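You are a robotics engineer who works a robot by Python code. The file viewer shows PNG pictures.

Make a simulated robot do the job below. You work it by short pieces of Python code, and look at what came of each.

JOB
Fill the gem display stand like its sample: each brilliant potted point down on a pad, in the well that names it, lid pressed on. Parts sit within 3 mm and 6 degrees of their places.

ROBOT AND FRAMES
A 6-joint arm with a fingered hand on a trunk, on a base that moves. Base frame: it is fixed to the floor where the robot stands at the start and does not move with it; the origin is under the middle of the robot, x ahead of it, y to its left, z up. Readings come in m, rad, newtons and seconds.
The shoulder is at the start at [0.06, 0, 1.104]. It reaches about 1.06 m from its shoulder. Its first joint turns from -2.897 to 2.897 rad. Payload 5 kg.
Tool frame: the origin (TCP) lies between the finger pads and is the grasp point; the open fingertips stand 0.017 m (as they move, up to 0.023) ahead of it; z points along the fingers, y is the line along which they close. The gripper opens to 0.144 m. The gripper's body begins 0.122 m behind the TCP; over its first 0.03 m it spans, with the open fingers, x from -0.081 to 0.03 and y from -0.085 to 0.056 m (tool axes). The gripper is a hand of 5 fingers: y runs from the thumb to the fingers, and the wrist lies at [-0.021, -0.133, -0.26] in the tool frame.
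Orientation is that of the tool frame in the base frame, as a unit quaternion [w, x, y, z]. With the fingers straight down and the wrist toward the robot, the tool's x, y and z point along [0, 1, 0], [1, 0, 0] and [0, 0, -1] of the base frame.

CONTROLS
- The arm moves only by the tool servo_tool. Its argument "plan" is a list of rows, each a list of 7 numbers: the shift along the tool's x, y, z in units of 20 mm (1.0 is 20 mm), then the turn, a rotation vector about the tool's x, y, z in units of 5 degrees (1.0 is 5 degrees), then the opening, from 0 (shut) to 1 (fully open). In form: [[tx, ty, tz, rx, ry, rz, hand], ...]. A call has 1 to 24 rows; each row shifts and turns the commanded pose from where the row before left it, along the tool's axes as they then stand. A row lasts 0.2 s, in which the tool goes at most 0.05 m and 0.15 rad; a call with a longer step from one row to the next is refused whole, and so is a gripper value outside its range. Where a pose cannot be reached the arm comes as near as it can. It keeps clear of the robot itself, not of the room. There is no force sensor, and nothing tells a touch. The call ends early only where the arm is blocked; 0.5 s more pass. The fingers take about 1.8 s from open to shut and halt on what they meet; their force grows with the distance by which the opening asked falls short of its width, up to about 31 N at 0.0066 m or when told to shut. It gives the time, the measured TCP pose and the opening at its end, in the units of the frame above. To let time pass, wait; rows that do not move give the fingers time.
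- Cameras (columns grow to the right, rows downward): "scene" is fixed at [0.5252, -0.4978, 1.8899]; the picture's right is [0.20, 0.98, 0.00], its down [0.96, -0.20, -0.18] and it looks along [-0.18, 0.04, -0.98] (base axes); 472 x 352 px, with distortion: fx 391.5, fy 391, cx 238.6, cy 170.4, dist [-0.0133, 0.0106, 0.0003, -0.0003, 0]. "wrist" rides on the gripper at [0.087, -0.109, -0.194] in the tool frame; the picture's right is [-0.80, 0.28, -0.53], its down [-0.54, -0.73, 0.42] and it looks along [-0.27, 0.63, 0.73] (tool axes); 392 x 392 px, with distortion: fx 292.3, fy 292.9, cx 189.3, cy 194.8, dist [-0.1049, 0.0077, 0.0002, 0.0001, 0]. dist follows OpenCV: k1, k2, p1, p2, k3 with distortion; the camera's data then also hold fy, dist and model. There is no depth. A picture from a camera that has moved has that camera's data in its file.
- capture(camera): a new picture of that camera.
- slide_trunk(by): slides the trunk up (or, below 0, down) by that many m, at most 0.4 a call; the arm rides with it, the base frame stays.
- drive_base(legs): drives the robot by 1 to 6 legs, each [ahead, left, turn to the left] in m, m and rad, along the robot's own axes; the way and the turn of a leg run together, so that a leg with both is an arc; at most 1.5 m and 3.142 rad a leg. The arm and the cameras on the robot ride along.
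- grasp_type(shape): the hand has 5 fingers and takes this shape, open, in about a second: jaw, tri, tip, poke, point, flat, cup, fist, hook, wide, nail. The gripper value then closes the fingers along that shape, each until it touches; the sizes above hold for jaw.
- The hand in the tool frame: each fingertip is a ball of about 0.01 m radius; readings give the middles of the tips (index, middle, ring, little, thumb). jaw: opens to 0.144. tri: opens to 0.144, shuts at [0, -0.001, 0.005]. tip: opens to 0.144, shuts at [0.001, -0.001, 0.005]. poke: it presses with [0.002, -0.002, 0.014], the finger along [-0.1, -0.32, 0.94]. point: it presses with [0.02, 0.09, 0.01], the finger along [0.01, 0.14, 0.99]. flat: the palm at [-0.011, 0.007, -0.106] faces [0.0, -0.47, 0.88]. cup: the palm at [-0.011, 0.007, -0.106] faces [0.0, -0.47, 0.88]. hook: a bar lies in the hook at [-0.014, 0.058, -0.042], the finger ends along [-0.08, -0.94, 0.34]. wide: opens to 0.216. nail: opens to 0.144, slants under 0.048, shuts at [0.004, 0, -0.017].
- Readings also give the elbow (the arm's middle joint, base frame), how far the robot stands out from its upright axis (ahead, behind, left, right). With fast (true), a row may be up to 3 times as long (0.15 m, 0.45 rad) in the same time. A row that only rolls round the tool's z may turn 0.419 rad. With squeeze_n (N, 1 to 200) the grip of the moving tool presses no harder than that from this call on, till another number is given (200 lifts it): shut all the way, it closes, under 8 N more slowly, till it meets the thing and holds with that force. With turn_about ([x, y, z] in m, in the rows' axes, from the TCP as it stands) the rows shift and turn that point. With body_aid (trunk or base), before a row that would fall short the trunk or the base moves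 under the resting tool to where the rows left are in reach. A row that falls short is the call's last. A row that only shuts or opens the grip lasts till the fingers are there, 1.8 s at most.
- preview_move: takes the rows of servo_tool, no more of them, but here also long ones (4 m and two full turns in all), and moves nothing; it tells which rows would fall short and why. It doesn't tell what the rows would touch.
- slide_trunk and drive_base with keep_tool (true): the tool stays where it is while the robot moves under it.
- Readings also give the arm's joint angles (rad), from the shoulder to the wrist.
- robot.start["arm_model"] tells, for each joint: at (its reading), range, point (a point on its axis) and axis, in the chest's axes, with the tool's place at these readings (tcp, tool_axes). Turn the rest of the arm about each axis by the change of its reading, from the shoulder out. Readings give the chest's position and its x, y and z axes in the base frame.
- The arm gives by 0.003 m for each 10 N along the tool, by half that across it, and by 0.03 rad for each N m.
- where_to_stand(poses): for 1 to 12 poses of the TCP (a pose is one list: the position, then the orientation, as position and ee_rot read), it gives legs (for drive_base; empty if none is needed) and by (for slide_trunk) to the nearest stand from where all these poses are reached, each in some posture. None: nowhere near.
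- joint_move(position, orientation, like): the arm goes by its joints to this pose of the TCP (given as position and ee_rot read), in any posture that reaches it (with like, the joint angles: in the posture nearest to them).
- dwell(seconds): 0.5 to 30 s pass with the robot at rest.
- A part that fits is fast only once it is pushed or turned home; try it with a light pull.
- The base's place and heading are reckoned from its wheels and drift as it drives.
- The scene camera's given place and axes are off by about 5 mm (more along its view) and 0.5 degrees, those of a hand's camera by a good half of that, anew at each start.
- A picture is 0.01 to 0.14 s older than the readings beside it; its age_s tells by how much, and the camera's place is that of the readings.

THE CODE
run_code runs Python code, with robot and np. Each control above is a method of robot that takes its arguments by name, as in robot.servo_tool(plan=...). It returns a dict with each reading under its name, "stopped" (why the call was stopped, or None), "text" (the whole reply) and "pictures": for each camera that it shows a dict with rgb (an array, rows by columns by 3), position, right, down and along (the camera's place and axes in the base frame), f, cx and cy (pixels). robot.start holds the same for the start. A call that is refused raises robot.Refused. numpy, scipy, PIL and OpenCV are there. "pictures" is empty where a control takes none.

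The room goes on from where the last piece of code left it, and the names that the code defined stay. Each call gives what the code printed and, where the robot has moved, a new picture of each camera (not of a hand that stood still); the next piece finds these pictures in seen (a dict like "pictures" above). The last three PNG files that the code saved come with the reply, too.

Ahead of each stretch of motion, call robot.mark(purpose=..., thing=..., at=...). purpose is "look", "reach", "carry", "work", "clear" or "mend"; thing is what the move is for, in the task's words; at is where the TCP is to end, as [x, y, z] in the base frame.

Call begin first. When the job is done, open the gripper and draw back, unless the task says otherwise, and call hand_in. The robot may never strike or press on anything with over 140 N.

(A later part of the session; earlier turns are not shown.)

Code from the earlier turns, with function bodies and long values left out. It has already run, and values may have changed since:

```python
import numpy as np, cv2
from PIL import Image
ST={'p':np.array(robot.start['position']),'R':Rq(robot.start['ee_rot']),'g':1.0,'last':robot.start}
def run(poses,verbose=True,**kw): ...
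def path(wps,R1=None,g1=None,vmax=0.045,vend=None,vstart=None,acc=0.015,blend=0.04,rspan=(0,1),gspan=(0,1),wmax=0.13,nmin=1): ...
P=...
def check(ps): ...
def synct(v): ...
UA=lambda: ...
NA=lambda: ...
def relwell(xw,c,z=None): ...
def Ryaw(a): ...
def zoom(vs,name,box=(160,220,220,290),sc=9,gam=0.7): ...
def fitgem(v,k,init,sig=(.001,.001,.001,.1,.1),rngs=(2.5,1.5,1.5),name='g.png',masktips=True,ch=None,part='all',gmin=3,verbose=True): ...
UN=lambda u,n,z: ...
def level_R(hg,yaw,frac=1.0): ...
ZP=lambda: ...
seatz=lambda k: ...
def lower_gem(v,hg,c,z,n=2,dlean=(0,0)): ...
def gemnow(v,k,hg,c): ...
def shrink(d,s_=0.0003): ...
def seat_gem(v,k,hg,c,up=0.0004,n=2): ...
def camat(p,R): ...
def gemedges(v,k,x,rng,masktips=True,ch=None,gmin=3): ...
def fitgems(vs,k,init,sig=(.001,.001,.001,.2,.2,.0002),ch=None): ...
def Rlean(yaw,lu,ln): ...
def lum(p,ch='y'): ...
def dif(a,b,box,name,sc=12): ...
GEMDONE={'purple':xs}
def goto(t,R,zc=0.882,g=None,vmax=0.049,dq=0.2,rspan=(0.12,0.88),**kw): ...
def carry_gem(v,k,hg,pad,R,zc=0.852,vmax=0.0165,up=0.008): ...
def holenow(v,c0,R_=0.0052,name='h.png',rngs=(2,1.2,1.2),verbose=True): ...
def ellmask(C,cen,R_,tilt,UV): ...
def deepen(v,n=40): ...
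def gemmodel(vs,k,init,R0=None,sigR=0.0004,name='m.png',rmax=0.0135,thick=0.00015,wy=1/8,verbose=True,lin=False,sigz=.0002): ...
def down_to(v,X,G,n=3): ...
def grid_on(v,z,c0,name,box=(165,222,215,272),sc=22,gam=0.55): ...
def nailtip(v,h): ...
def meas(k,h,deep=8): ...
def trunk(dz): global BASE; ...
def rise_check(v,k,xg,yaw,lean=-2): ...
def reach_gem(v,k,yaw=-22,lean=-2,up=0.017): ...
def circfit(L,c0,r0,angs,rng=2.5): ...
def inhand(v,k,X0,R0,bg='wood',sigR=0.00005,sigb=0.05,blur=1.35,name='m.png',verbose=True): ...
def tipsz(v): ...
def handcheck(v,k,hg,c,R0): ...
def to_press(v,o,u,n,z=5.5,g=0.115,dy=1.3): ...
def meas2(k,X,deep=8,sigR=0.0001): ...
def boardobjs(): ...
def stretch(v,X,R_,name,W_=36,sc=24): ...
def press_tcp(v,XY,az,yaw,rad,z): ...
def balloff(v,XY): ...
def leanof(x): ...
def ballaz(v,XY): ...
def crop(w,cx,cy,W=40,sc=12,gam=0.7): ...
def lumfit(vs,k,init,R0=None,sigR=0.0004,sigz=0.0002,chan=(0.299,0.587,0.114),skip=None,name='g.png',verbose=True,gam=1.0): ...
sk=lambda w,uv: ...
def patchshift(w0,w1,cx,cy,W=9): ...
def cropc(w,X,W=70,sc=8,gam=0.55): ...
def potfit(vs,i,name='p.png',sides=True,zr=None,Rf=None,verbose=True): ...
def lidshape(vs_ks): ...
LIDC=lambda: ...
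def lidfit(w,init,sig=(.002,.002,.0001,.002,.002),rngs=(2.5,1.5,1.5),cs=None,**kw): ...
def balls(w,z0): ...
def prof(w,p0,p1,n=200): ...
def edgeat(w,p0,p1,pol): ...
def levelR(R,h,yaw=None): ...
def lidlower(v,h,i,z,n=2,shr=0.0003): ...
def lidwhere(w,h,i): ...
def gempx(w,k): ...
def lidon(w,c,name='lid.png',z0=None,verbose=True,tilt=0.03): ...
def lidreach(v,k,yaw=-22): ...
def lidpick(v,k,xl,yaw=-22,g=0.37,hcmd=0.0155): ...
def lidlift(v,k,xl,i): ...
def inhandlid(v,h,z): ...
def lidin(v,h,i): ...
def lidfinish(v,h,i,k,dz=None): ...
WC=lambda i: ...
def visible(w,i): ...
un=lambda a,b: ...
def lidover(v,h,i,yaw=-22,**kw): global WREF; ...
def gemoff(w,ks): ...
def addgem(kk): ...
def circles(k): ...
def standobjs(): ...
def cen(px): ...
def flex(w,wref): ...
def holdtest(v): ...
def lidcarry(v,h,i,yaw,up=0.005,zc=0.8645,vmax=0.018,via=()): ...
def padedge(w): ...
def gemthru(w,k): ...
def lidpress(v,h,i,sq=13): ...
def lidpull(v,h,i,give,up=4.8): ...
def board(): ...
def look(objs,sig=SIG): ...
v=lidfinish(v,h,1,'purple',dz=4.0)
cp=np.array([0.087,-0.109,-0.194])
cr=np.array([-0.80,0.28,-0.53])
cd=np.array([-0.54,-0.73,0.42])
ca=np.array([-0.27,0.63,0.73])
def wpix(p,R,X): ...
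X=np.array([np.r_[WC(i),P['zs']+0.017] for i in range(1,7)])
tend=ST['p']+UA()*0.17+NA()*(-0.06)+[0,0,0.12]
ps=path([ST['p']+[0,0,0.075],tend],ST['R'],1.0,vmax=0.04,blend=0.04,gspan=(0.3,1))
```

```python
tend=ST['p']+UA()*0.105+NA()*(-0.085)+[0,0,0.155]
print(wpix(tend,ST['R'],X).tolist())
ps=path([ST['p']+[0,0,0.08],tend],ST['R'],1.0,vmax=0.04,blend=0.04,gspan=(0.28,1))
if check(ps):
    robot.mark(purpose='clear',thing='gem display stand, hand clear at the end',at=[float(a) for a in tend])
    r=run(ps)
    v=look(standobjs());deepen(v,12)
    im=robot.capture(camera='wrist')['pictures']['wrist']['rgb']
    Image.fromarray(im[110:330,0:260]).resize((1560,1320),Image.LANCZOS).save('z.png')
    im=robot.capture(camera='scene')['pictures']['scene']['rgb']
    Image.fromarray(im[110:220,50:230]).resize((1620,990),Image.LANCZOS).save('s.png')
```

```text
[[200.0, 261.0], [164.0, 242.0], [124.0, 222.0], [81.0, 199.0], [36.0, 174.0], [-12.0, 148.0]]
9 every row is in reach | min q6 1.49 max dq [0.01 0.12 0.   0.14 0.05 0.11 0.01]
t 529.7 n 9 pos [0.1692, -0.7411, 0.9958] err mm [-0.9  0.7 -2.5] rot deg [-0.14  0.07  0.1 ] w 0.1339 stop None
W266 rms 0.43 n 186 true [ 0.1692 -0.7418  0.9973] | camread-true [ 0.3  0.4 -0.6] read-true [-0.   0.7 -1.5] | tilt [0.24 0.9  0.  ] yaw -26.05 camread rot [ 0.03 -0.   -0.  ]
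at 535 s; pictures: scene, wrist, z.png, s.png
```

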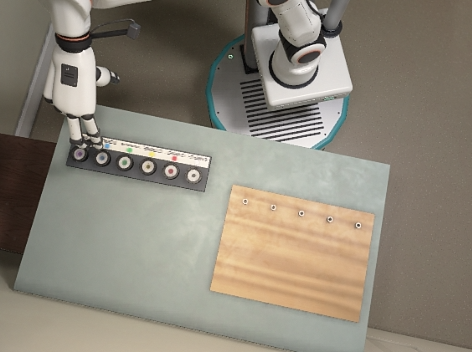

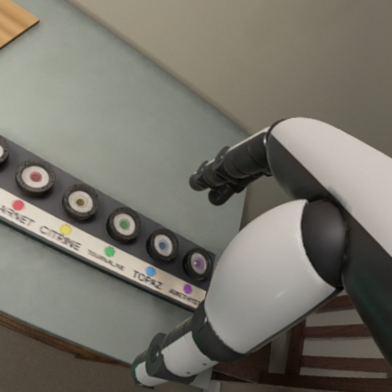

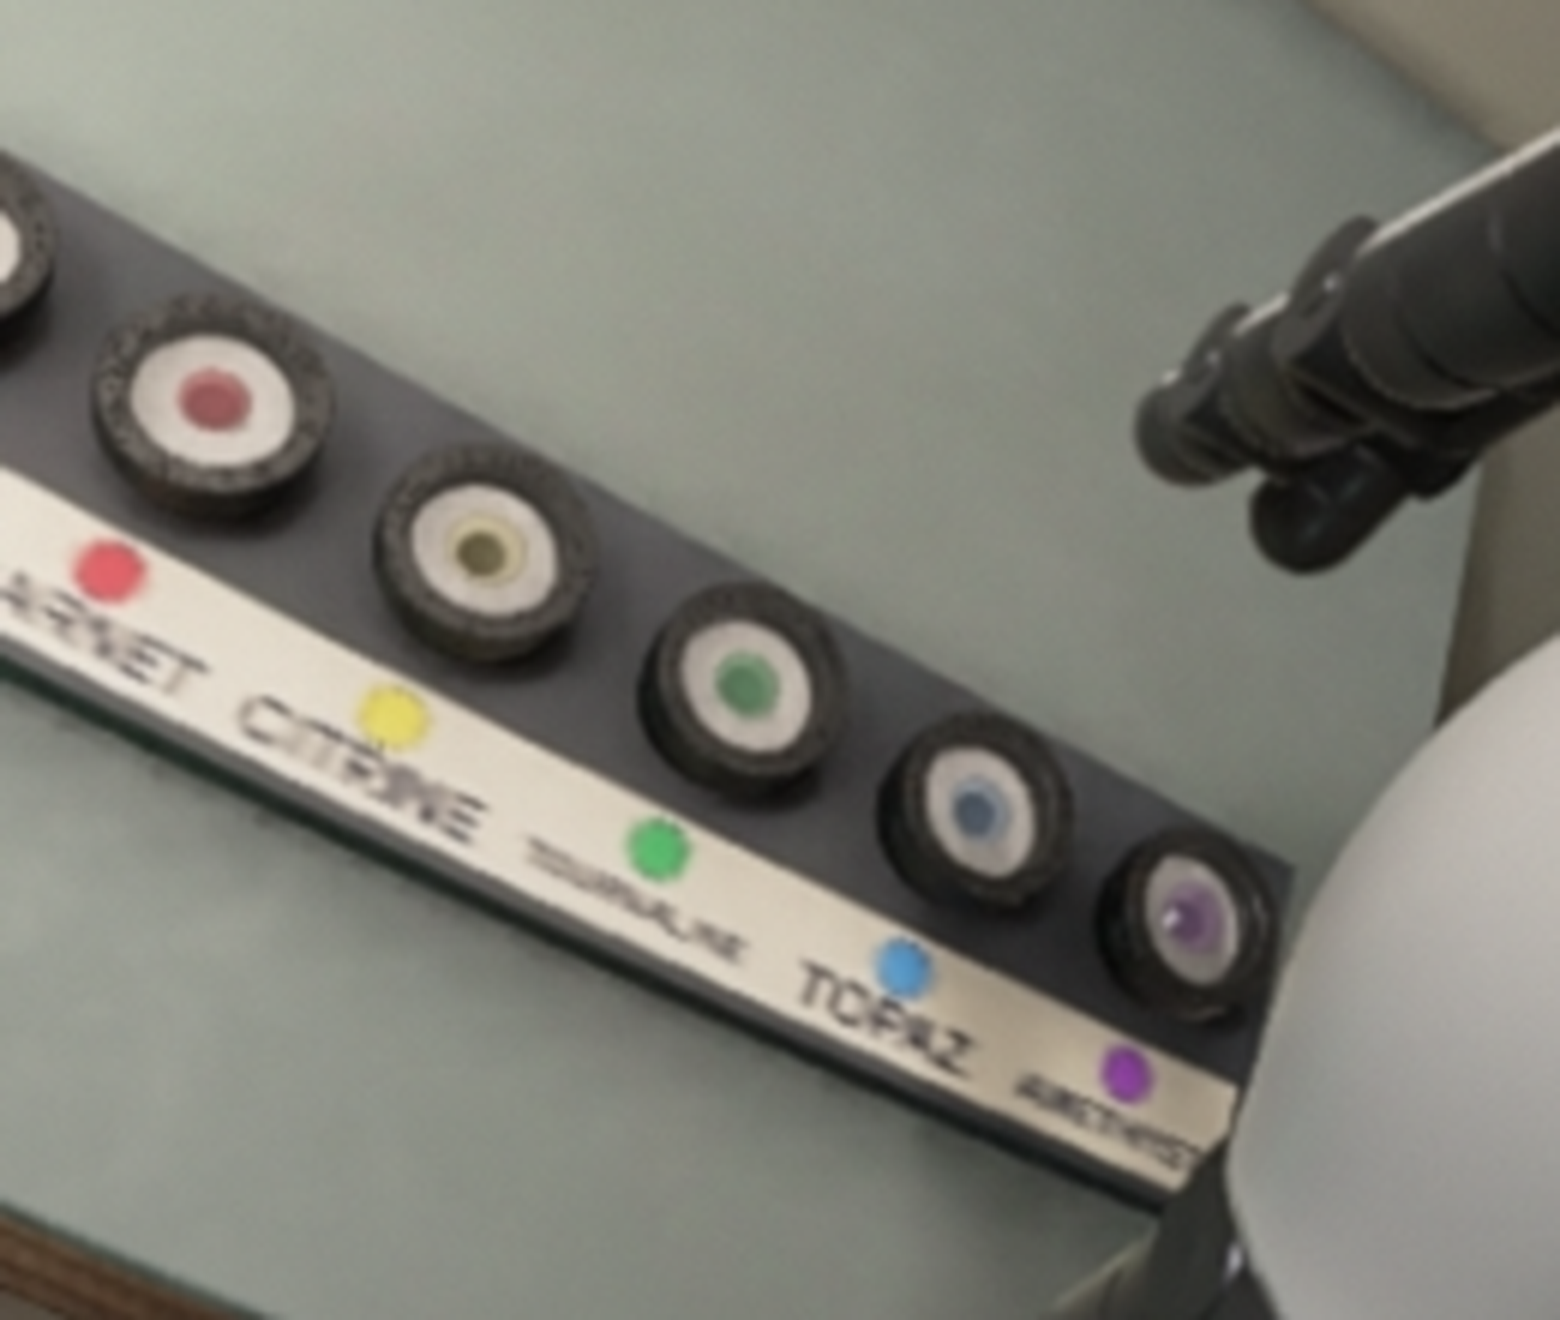

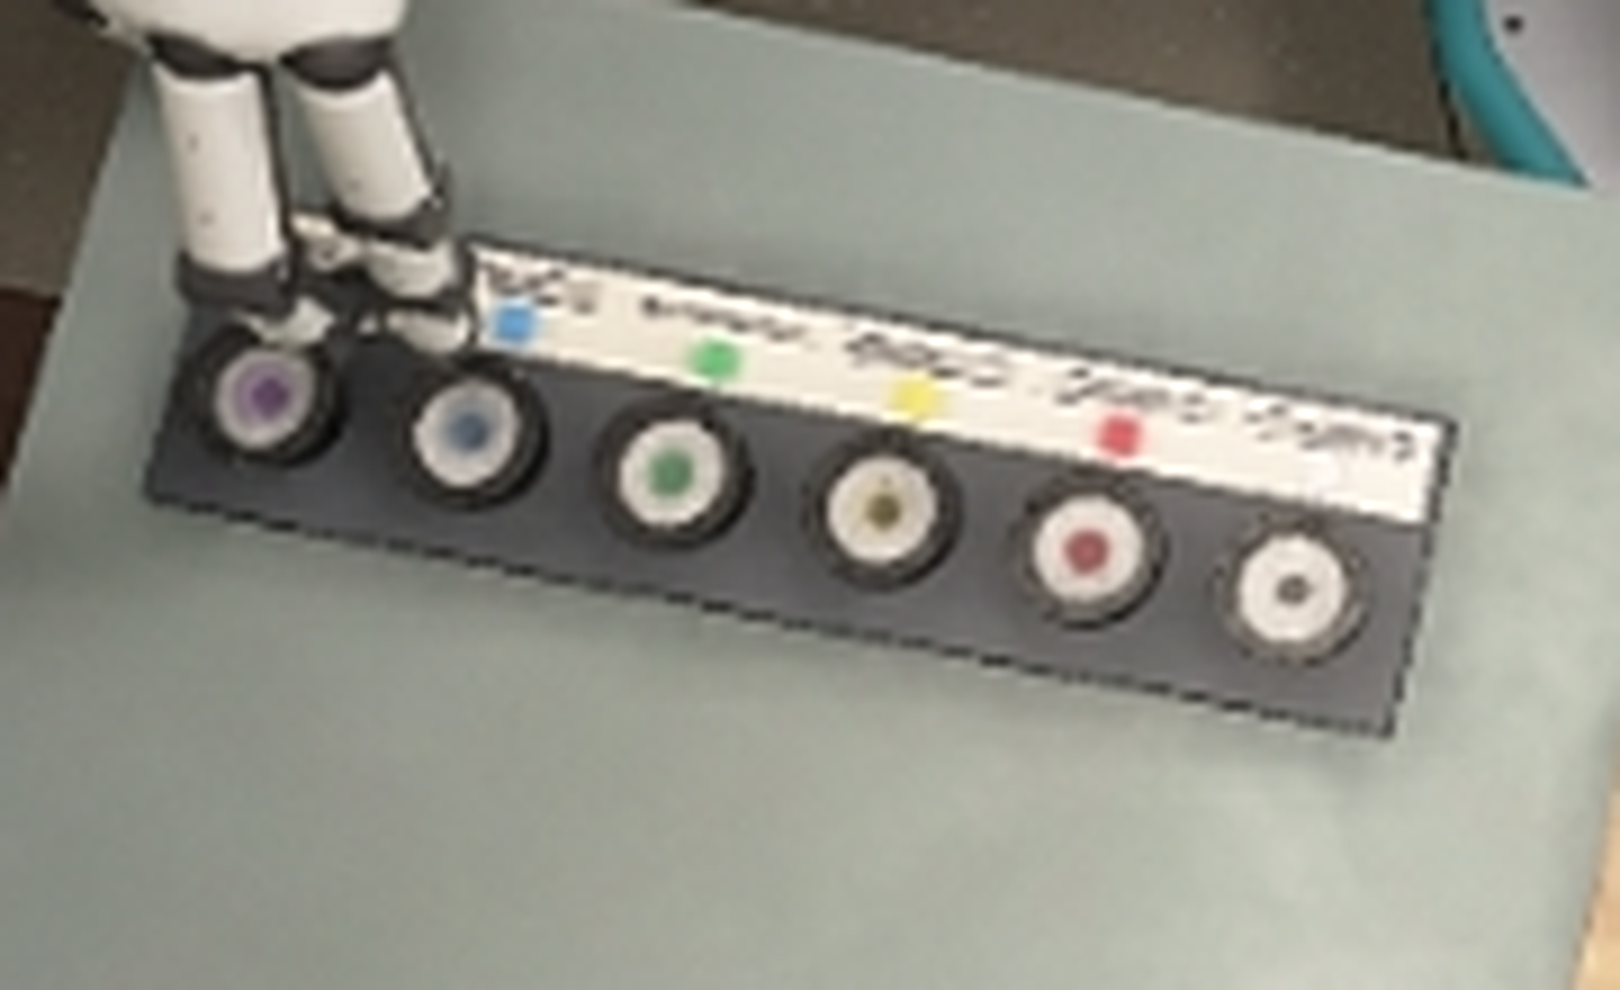

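```python
names={1:'purple',2:'blue',3:'green',4:'yellow',5:'red'}
for i,k in names.items():
    vs={'purple':['W265','W266'],'blue':['W261','W263','W265','W266'],'green':['W261','W263','W265','W266'],'yellow':['W266'],'red':['W266']}[k]
    try:
        x=fitgems(vs,k,np.r_[GEMDONE[k][:2],seatz(k)],sig=(.001,.001,.0003,.2,.2,.0004))
        relwell(np.r_[x[:5]],WC(i),seatz(k))
        xl=lidon('W266',WC(i),verbose=True)
    except Exception as e: print(k,e)
a=robot.start['pictures']['scene']['rgb'];b=robot.capture(camera='scene')['pictures']['scene']['rgb']
Image.fromarray(np.hstack([a,b])).resize((1888,704),Image.LANCZOS).save('s.png')
```

```text
['W265', 'W266'] purple [ 0.2111 -0.8697  0.8344] R 8.99 leans u,n [-1.4 -1.4] sd [1.3 1.2] [0.1 0.2 0.3] n [60, 60]
   rel place u,n,z mm [0.2 0.2 0.1] top leans to u,n deg [-1.4 -1.4]
   rel place u,n,z mm [ 0.2  0.1 20.4] top leans to u,n deg [-0.3 -2.5]
['W261', 'W263', 'W265', 'W266'] blue [ 0.2345 -0.811   0.8333] R 8.12 leans u,n [-3.2  1. ] sd [0.9 0.9] [0.11 0.1  0.27] n [60, 60, 60, 60]
   rel place u,n,z mm [-0.6 -0.2  0. ] top leans to u,n deg [-3.2  1. ]
   rel place u,n,z mm [-0.4 -0.2 21. ] top leans to u,n deg [-1.5 -1.6]
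['W261', 'W263', 'W265', 'W266'] green [ 0.2594 -0.7524  0.8326] R 7.56 leans u,n [-2.2 -0. ] sd [1. 1.] [0.15 0.03 0.29] n [60, 60, 60, 60]
   rel place u,n,z mm [-0.9  0.9 -0.3] top leans to u,n deg [-2.2 -0. ]
   rel place u,n,z mm [-0.6  0.2 20.9] top leans to u,n deg [-1.4 -1. ]
['W266'] yellow [ 0.2823 -0.6912  0.834 ] R 8.51 leans u,n [ 3.3 -2.2] sd [2.8 2.8] [0.17 0.12 0.3 ] n [60]
   rel place u,n,z mm [ 0.4 -0.9 -0. ] top leans to u,n deg [ 3.3 -2.2]
   rel place u,n,z mm [ 0.2  0.2 19.7] top leans to u,n deg [-1.1 -2.7]
['W266'] red [ 0.3073 -0.6323  0.8327] R 6.77 leans u,n [-2.7  1.5] sd [2.9 2.9] [0.19 0.09 0.3 ] n [60]
   rel place u,n,z mm [ 0.4  0.1 -0. ] top leans to u,n deg [-2.7  1.5]
   rel place u,n,z mm [ 0.   0.1 19.7] top leans to u,n deg [ 2.9 -4.7]
at 537 s; pictures: lid.png, s.png
```

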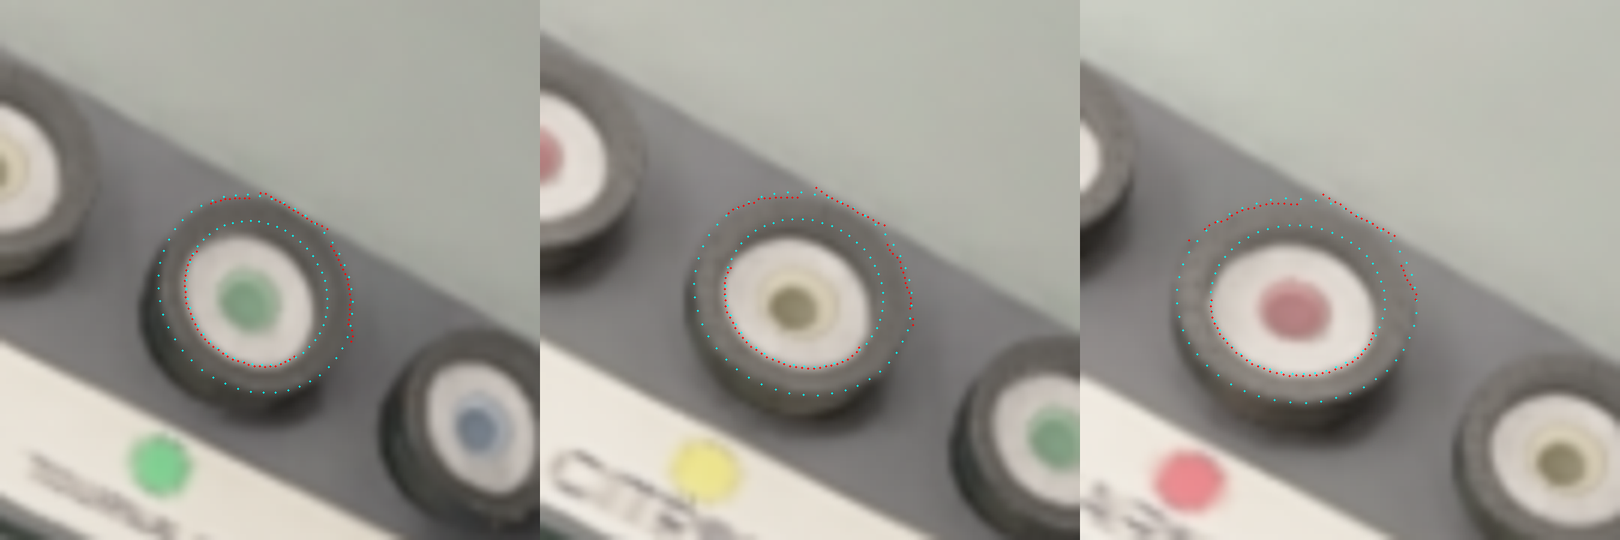

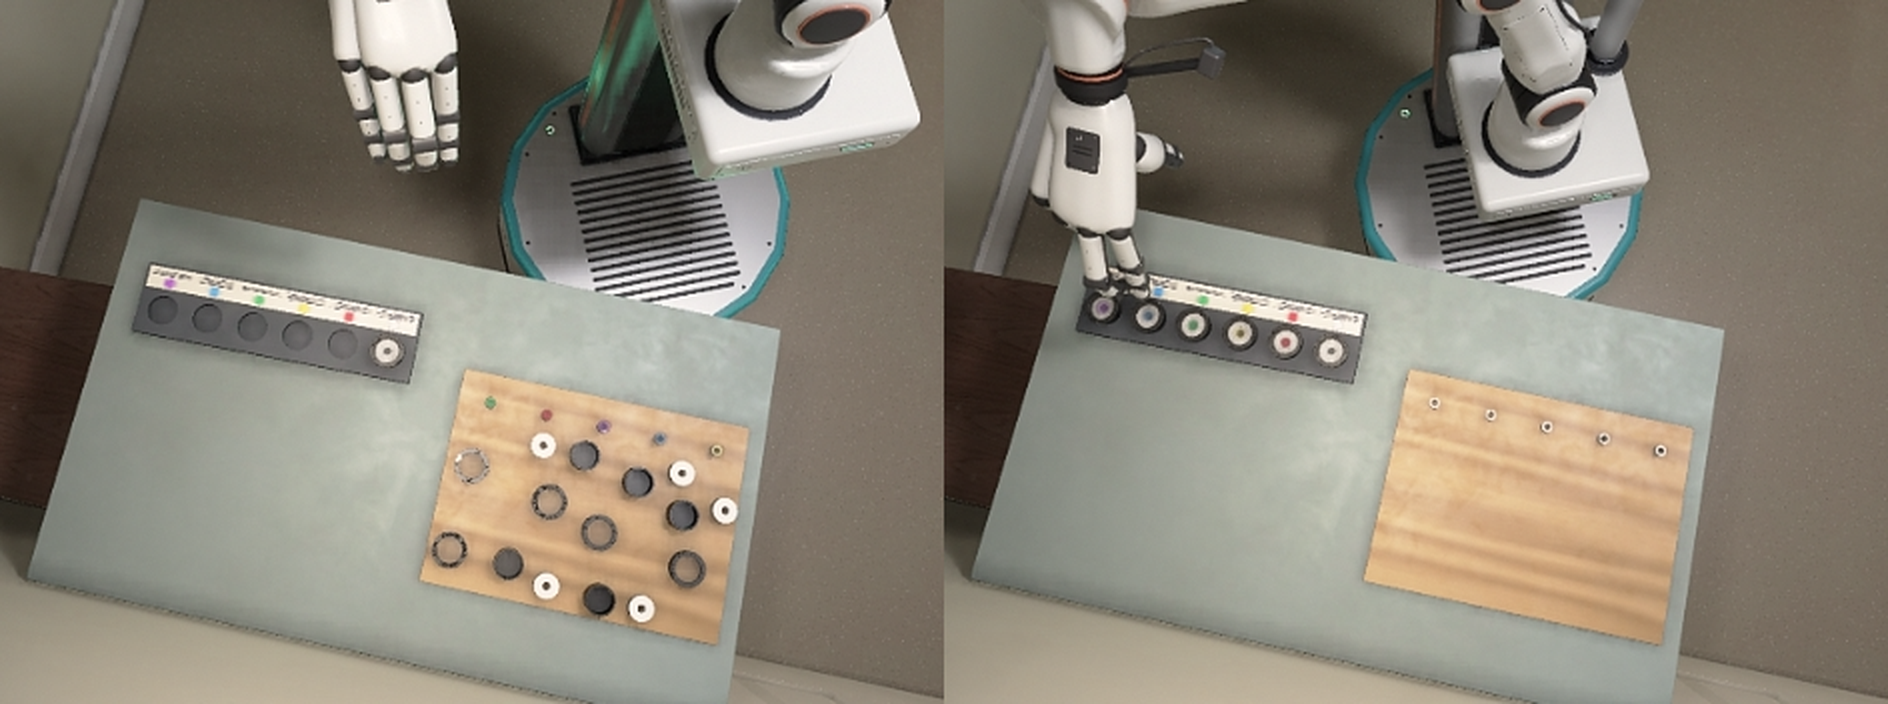

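Request:
hand_in()

```text
Handed in.
```

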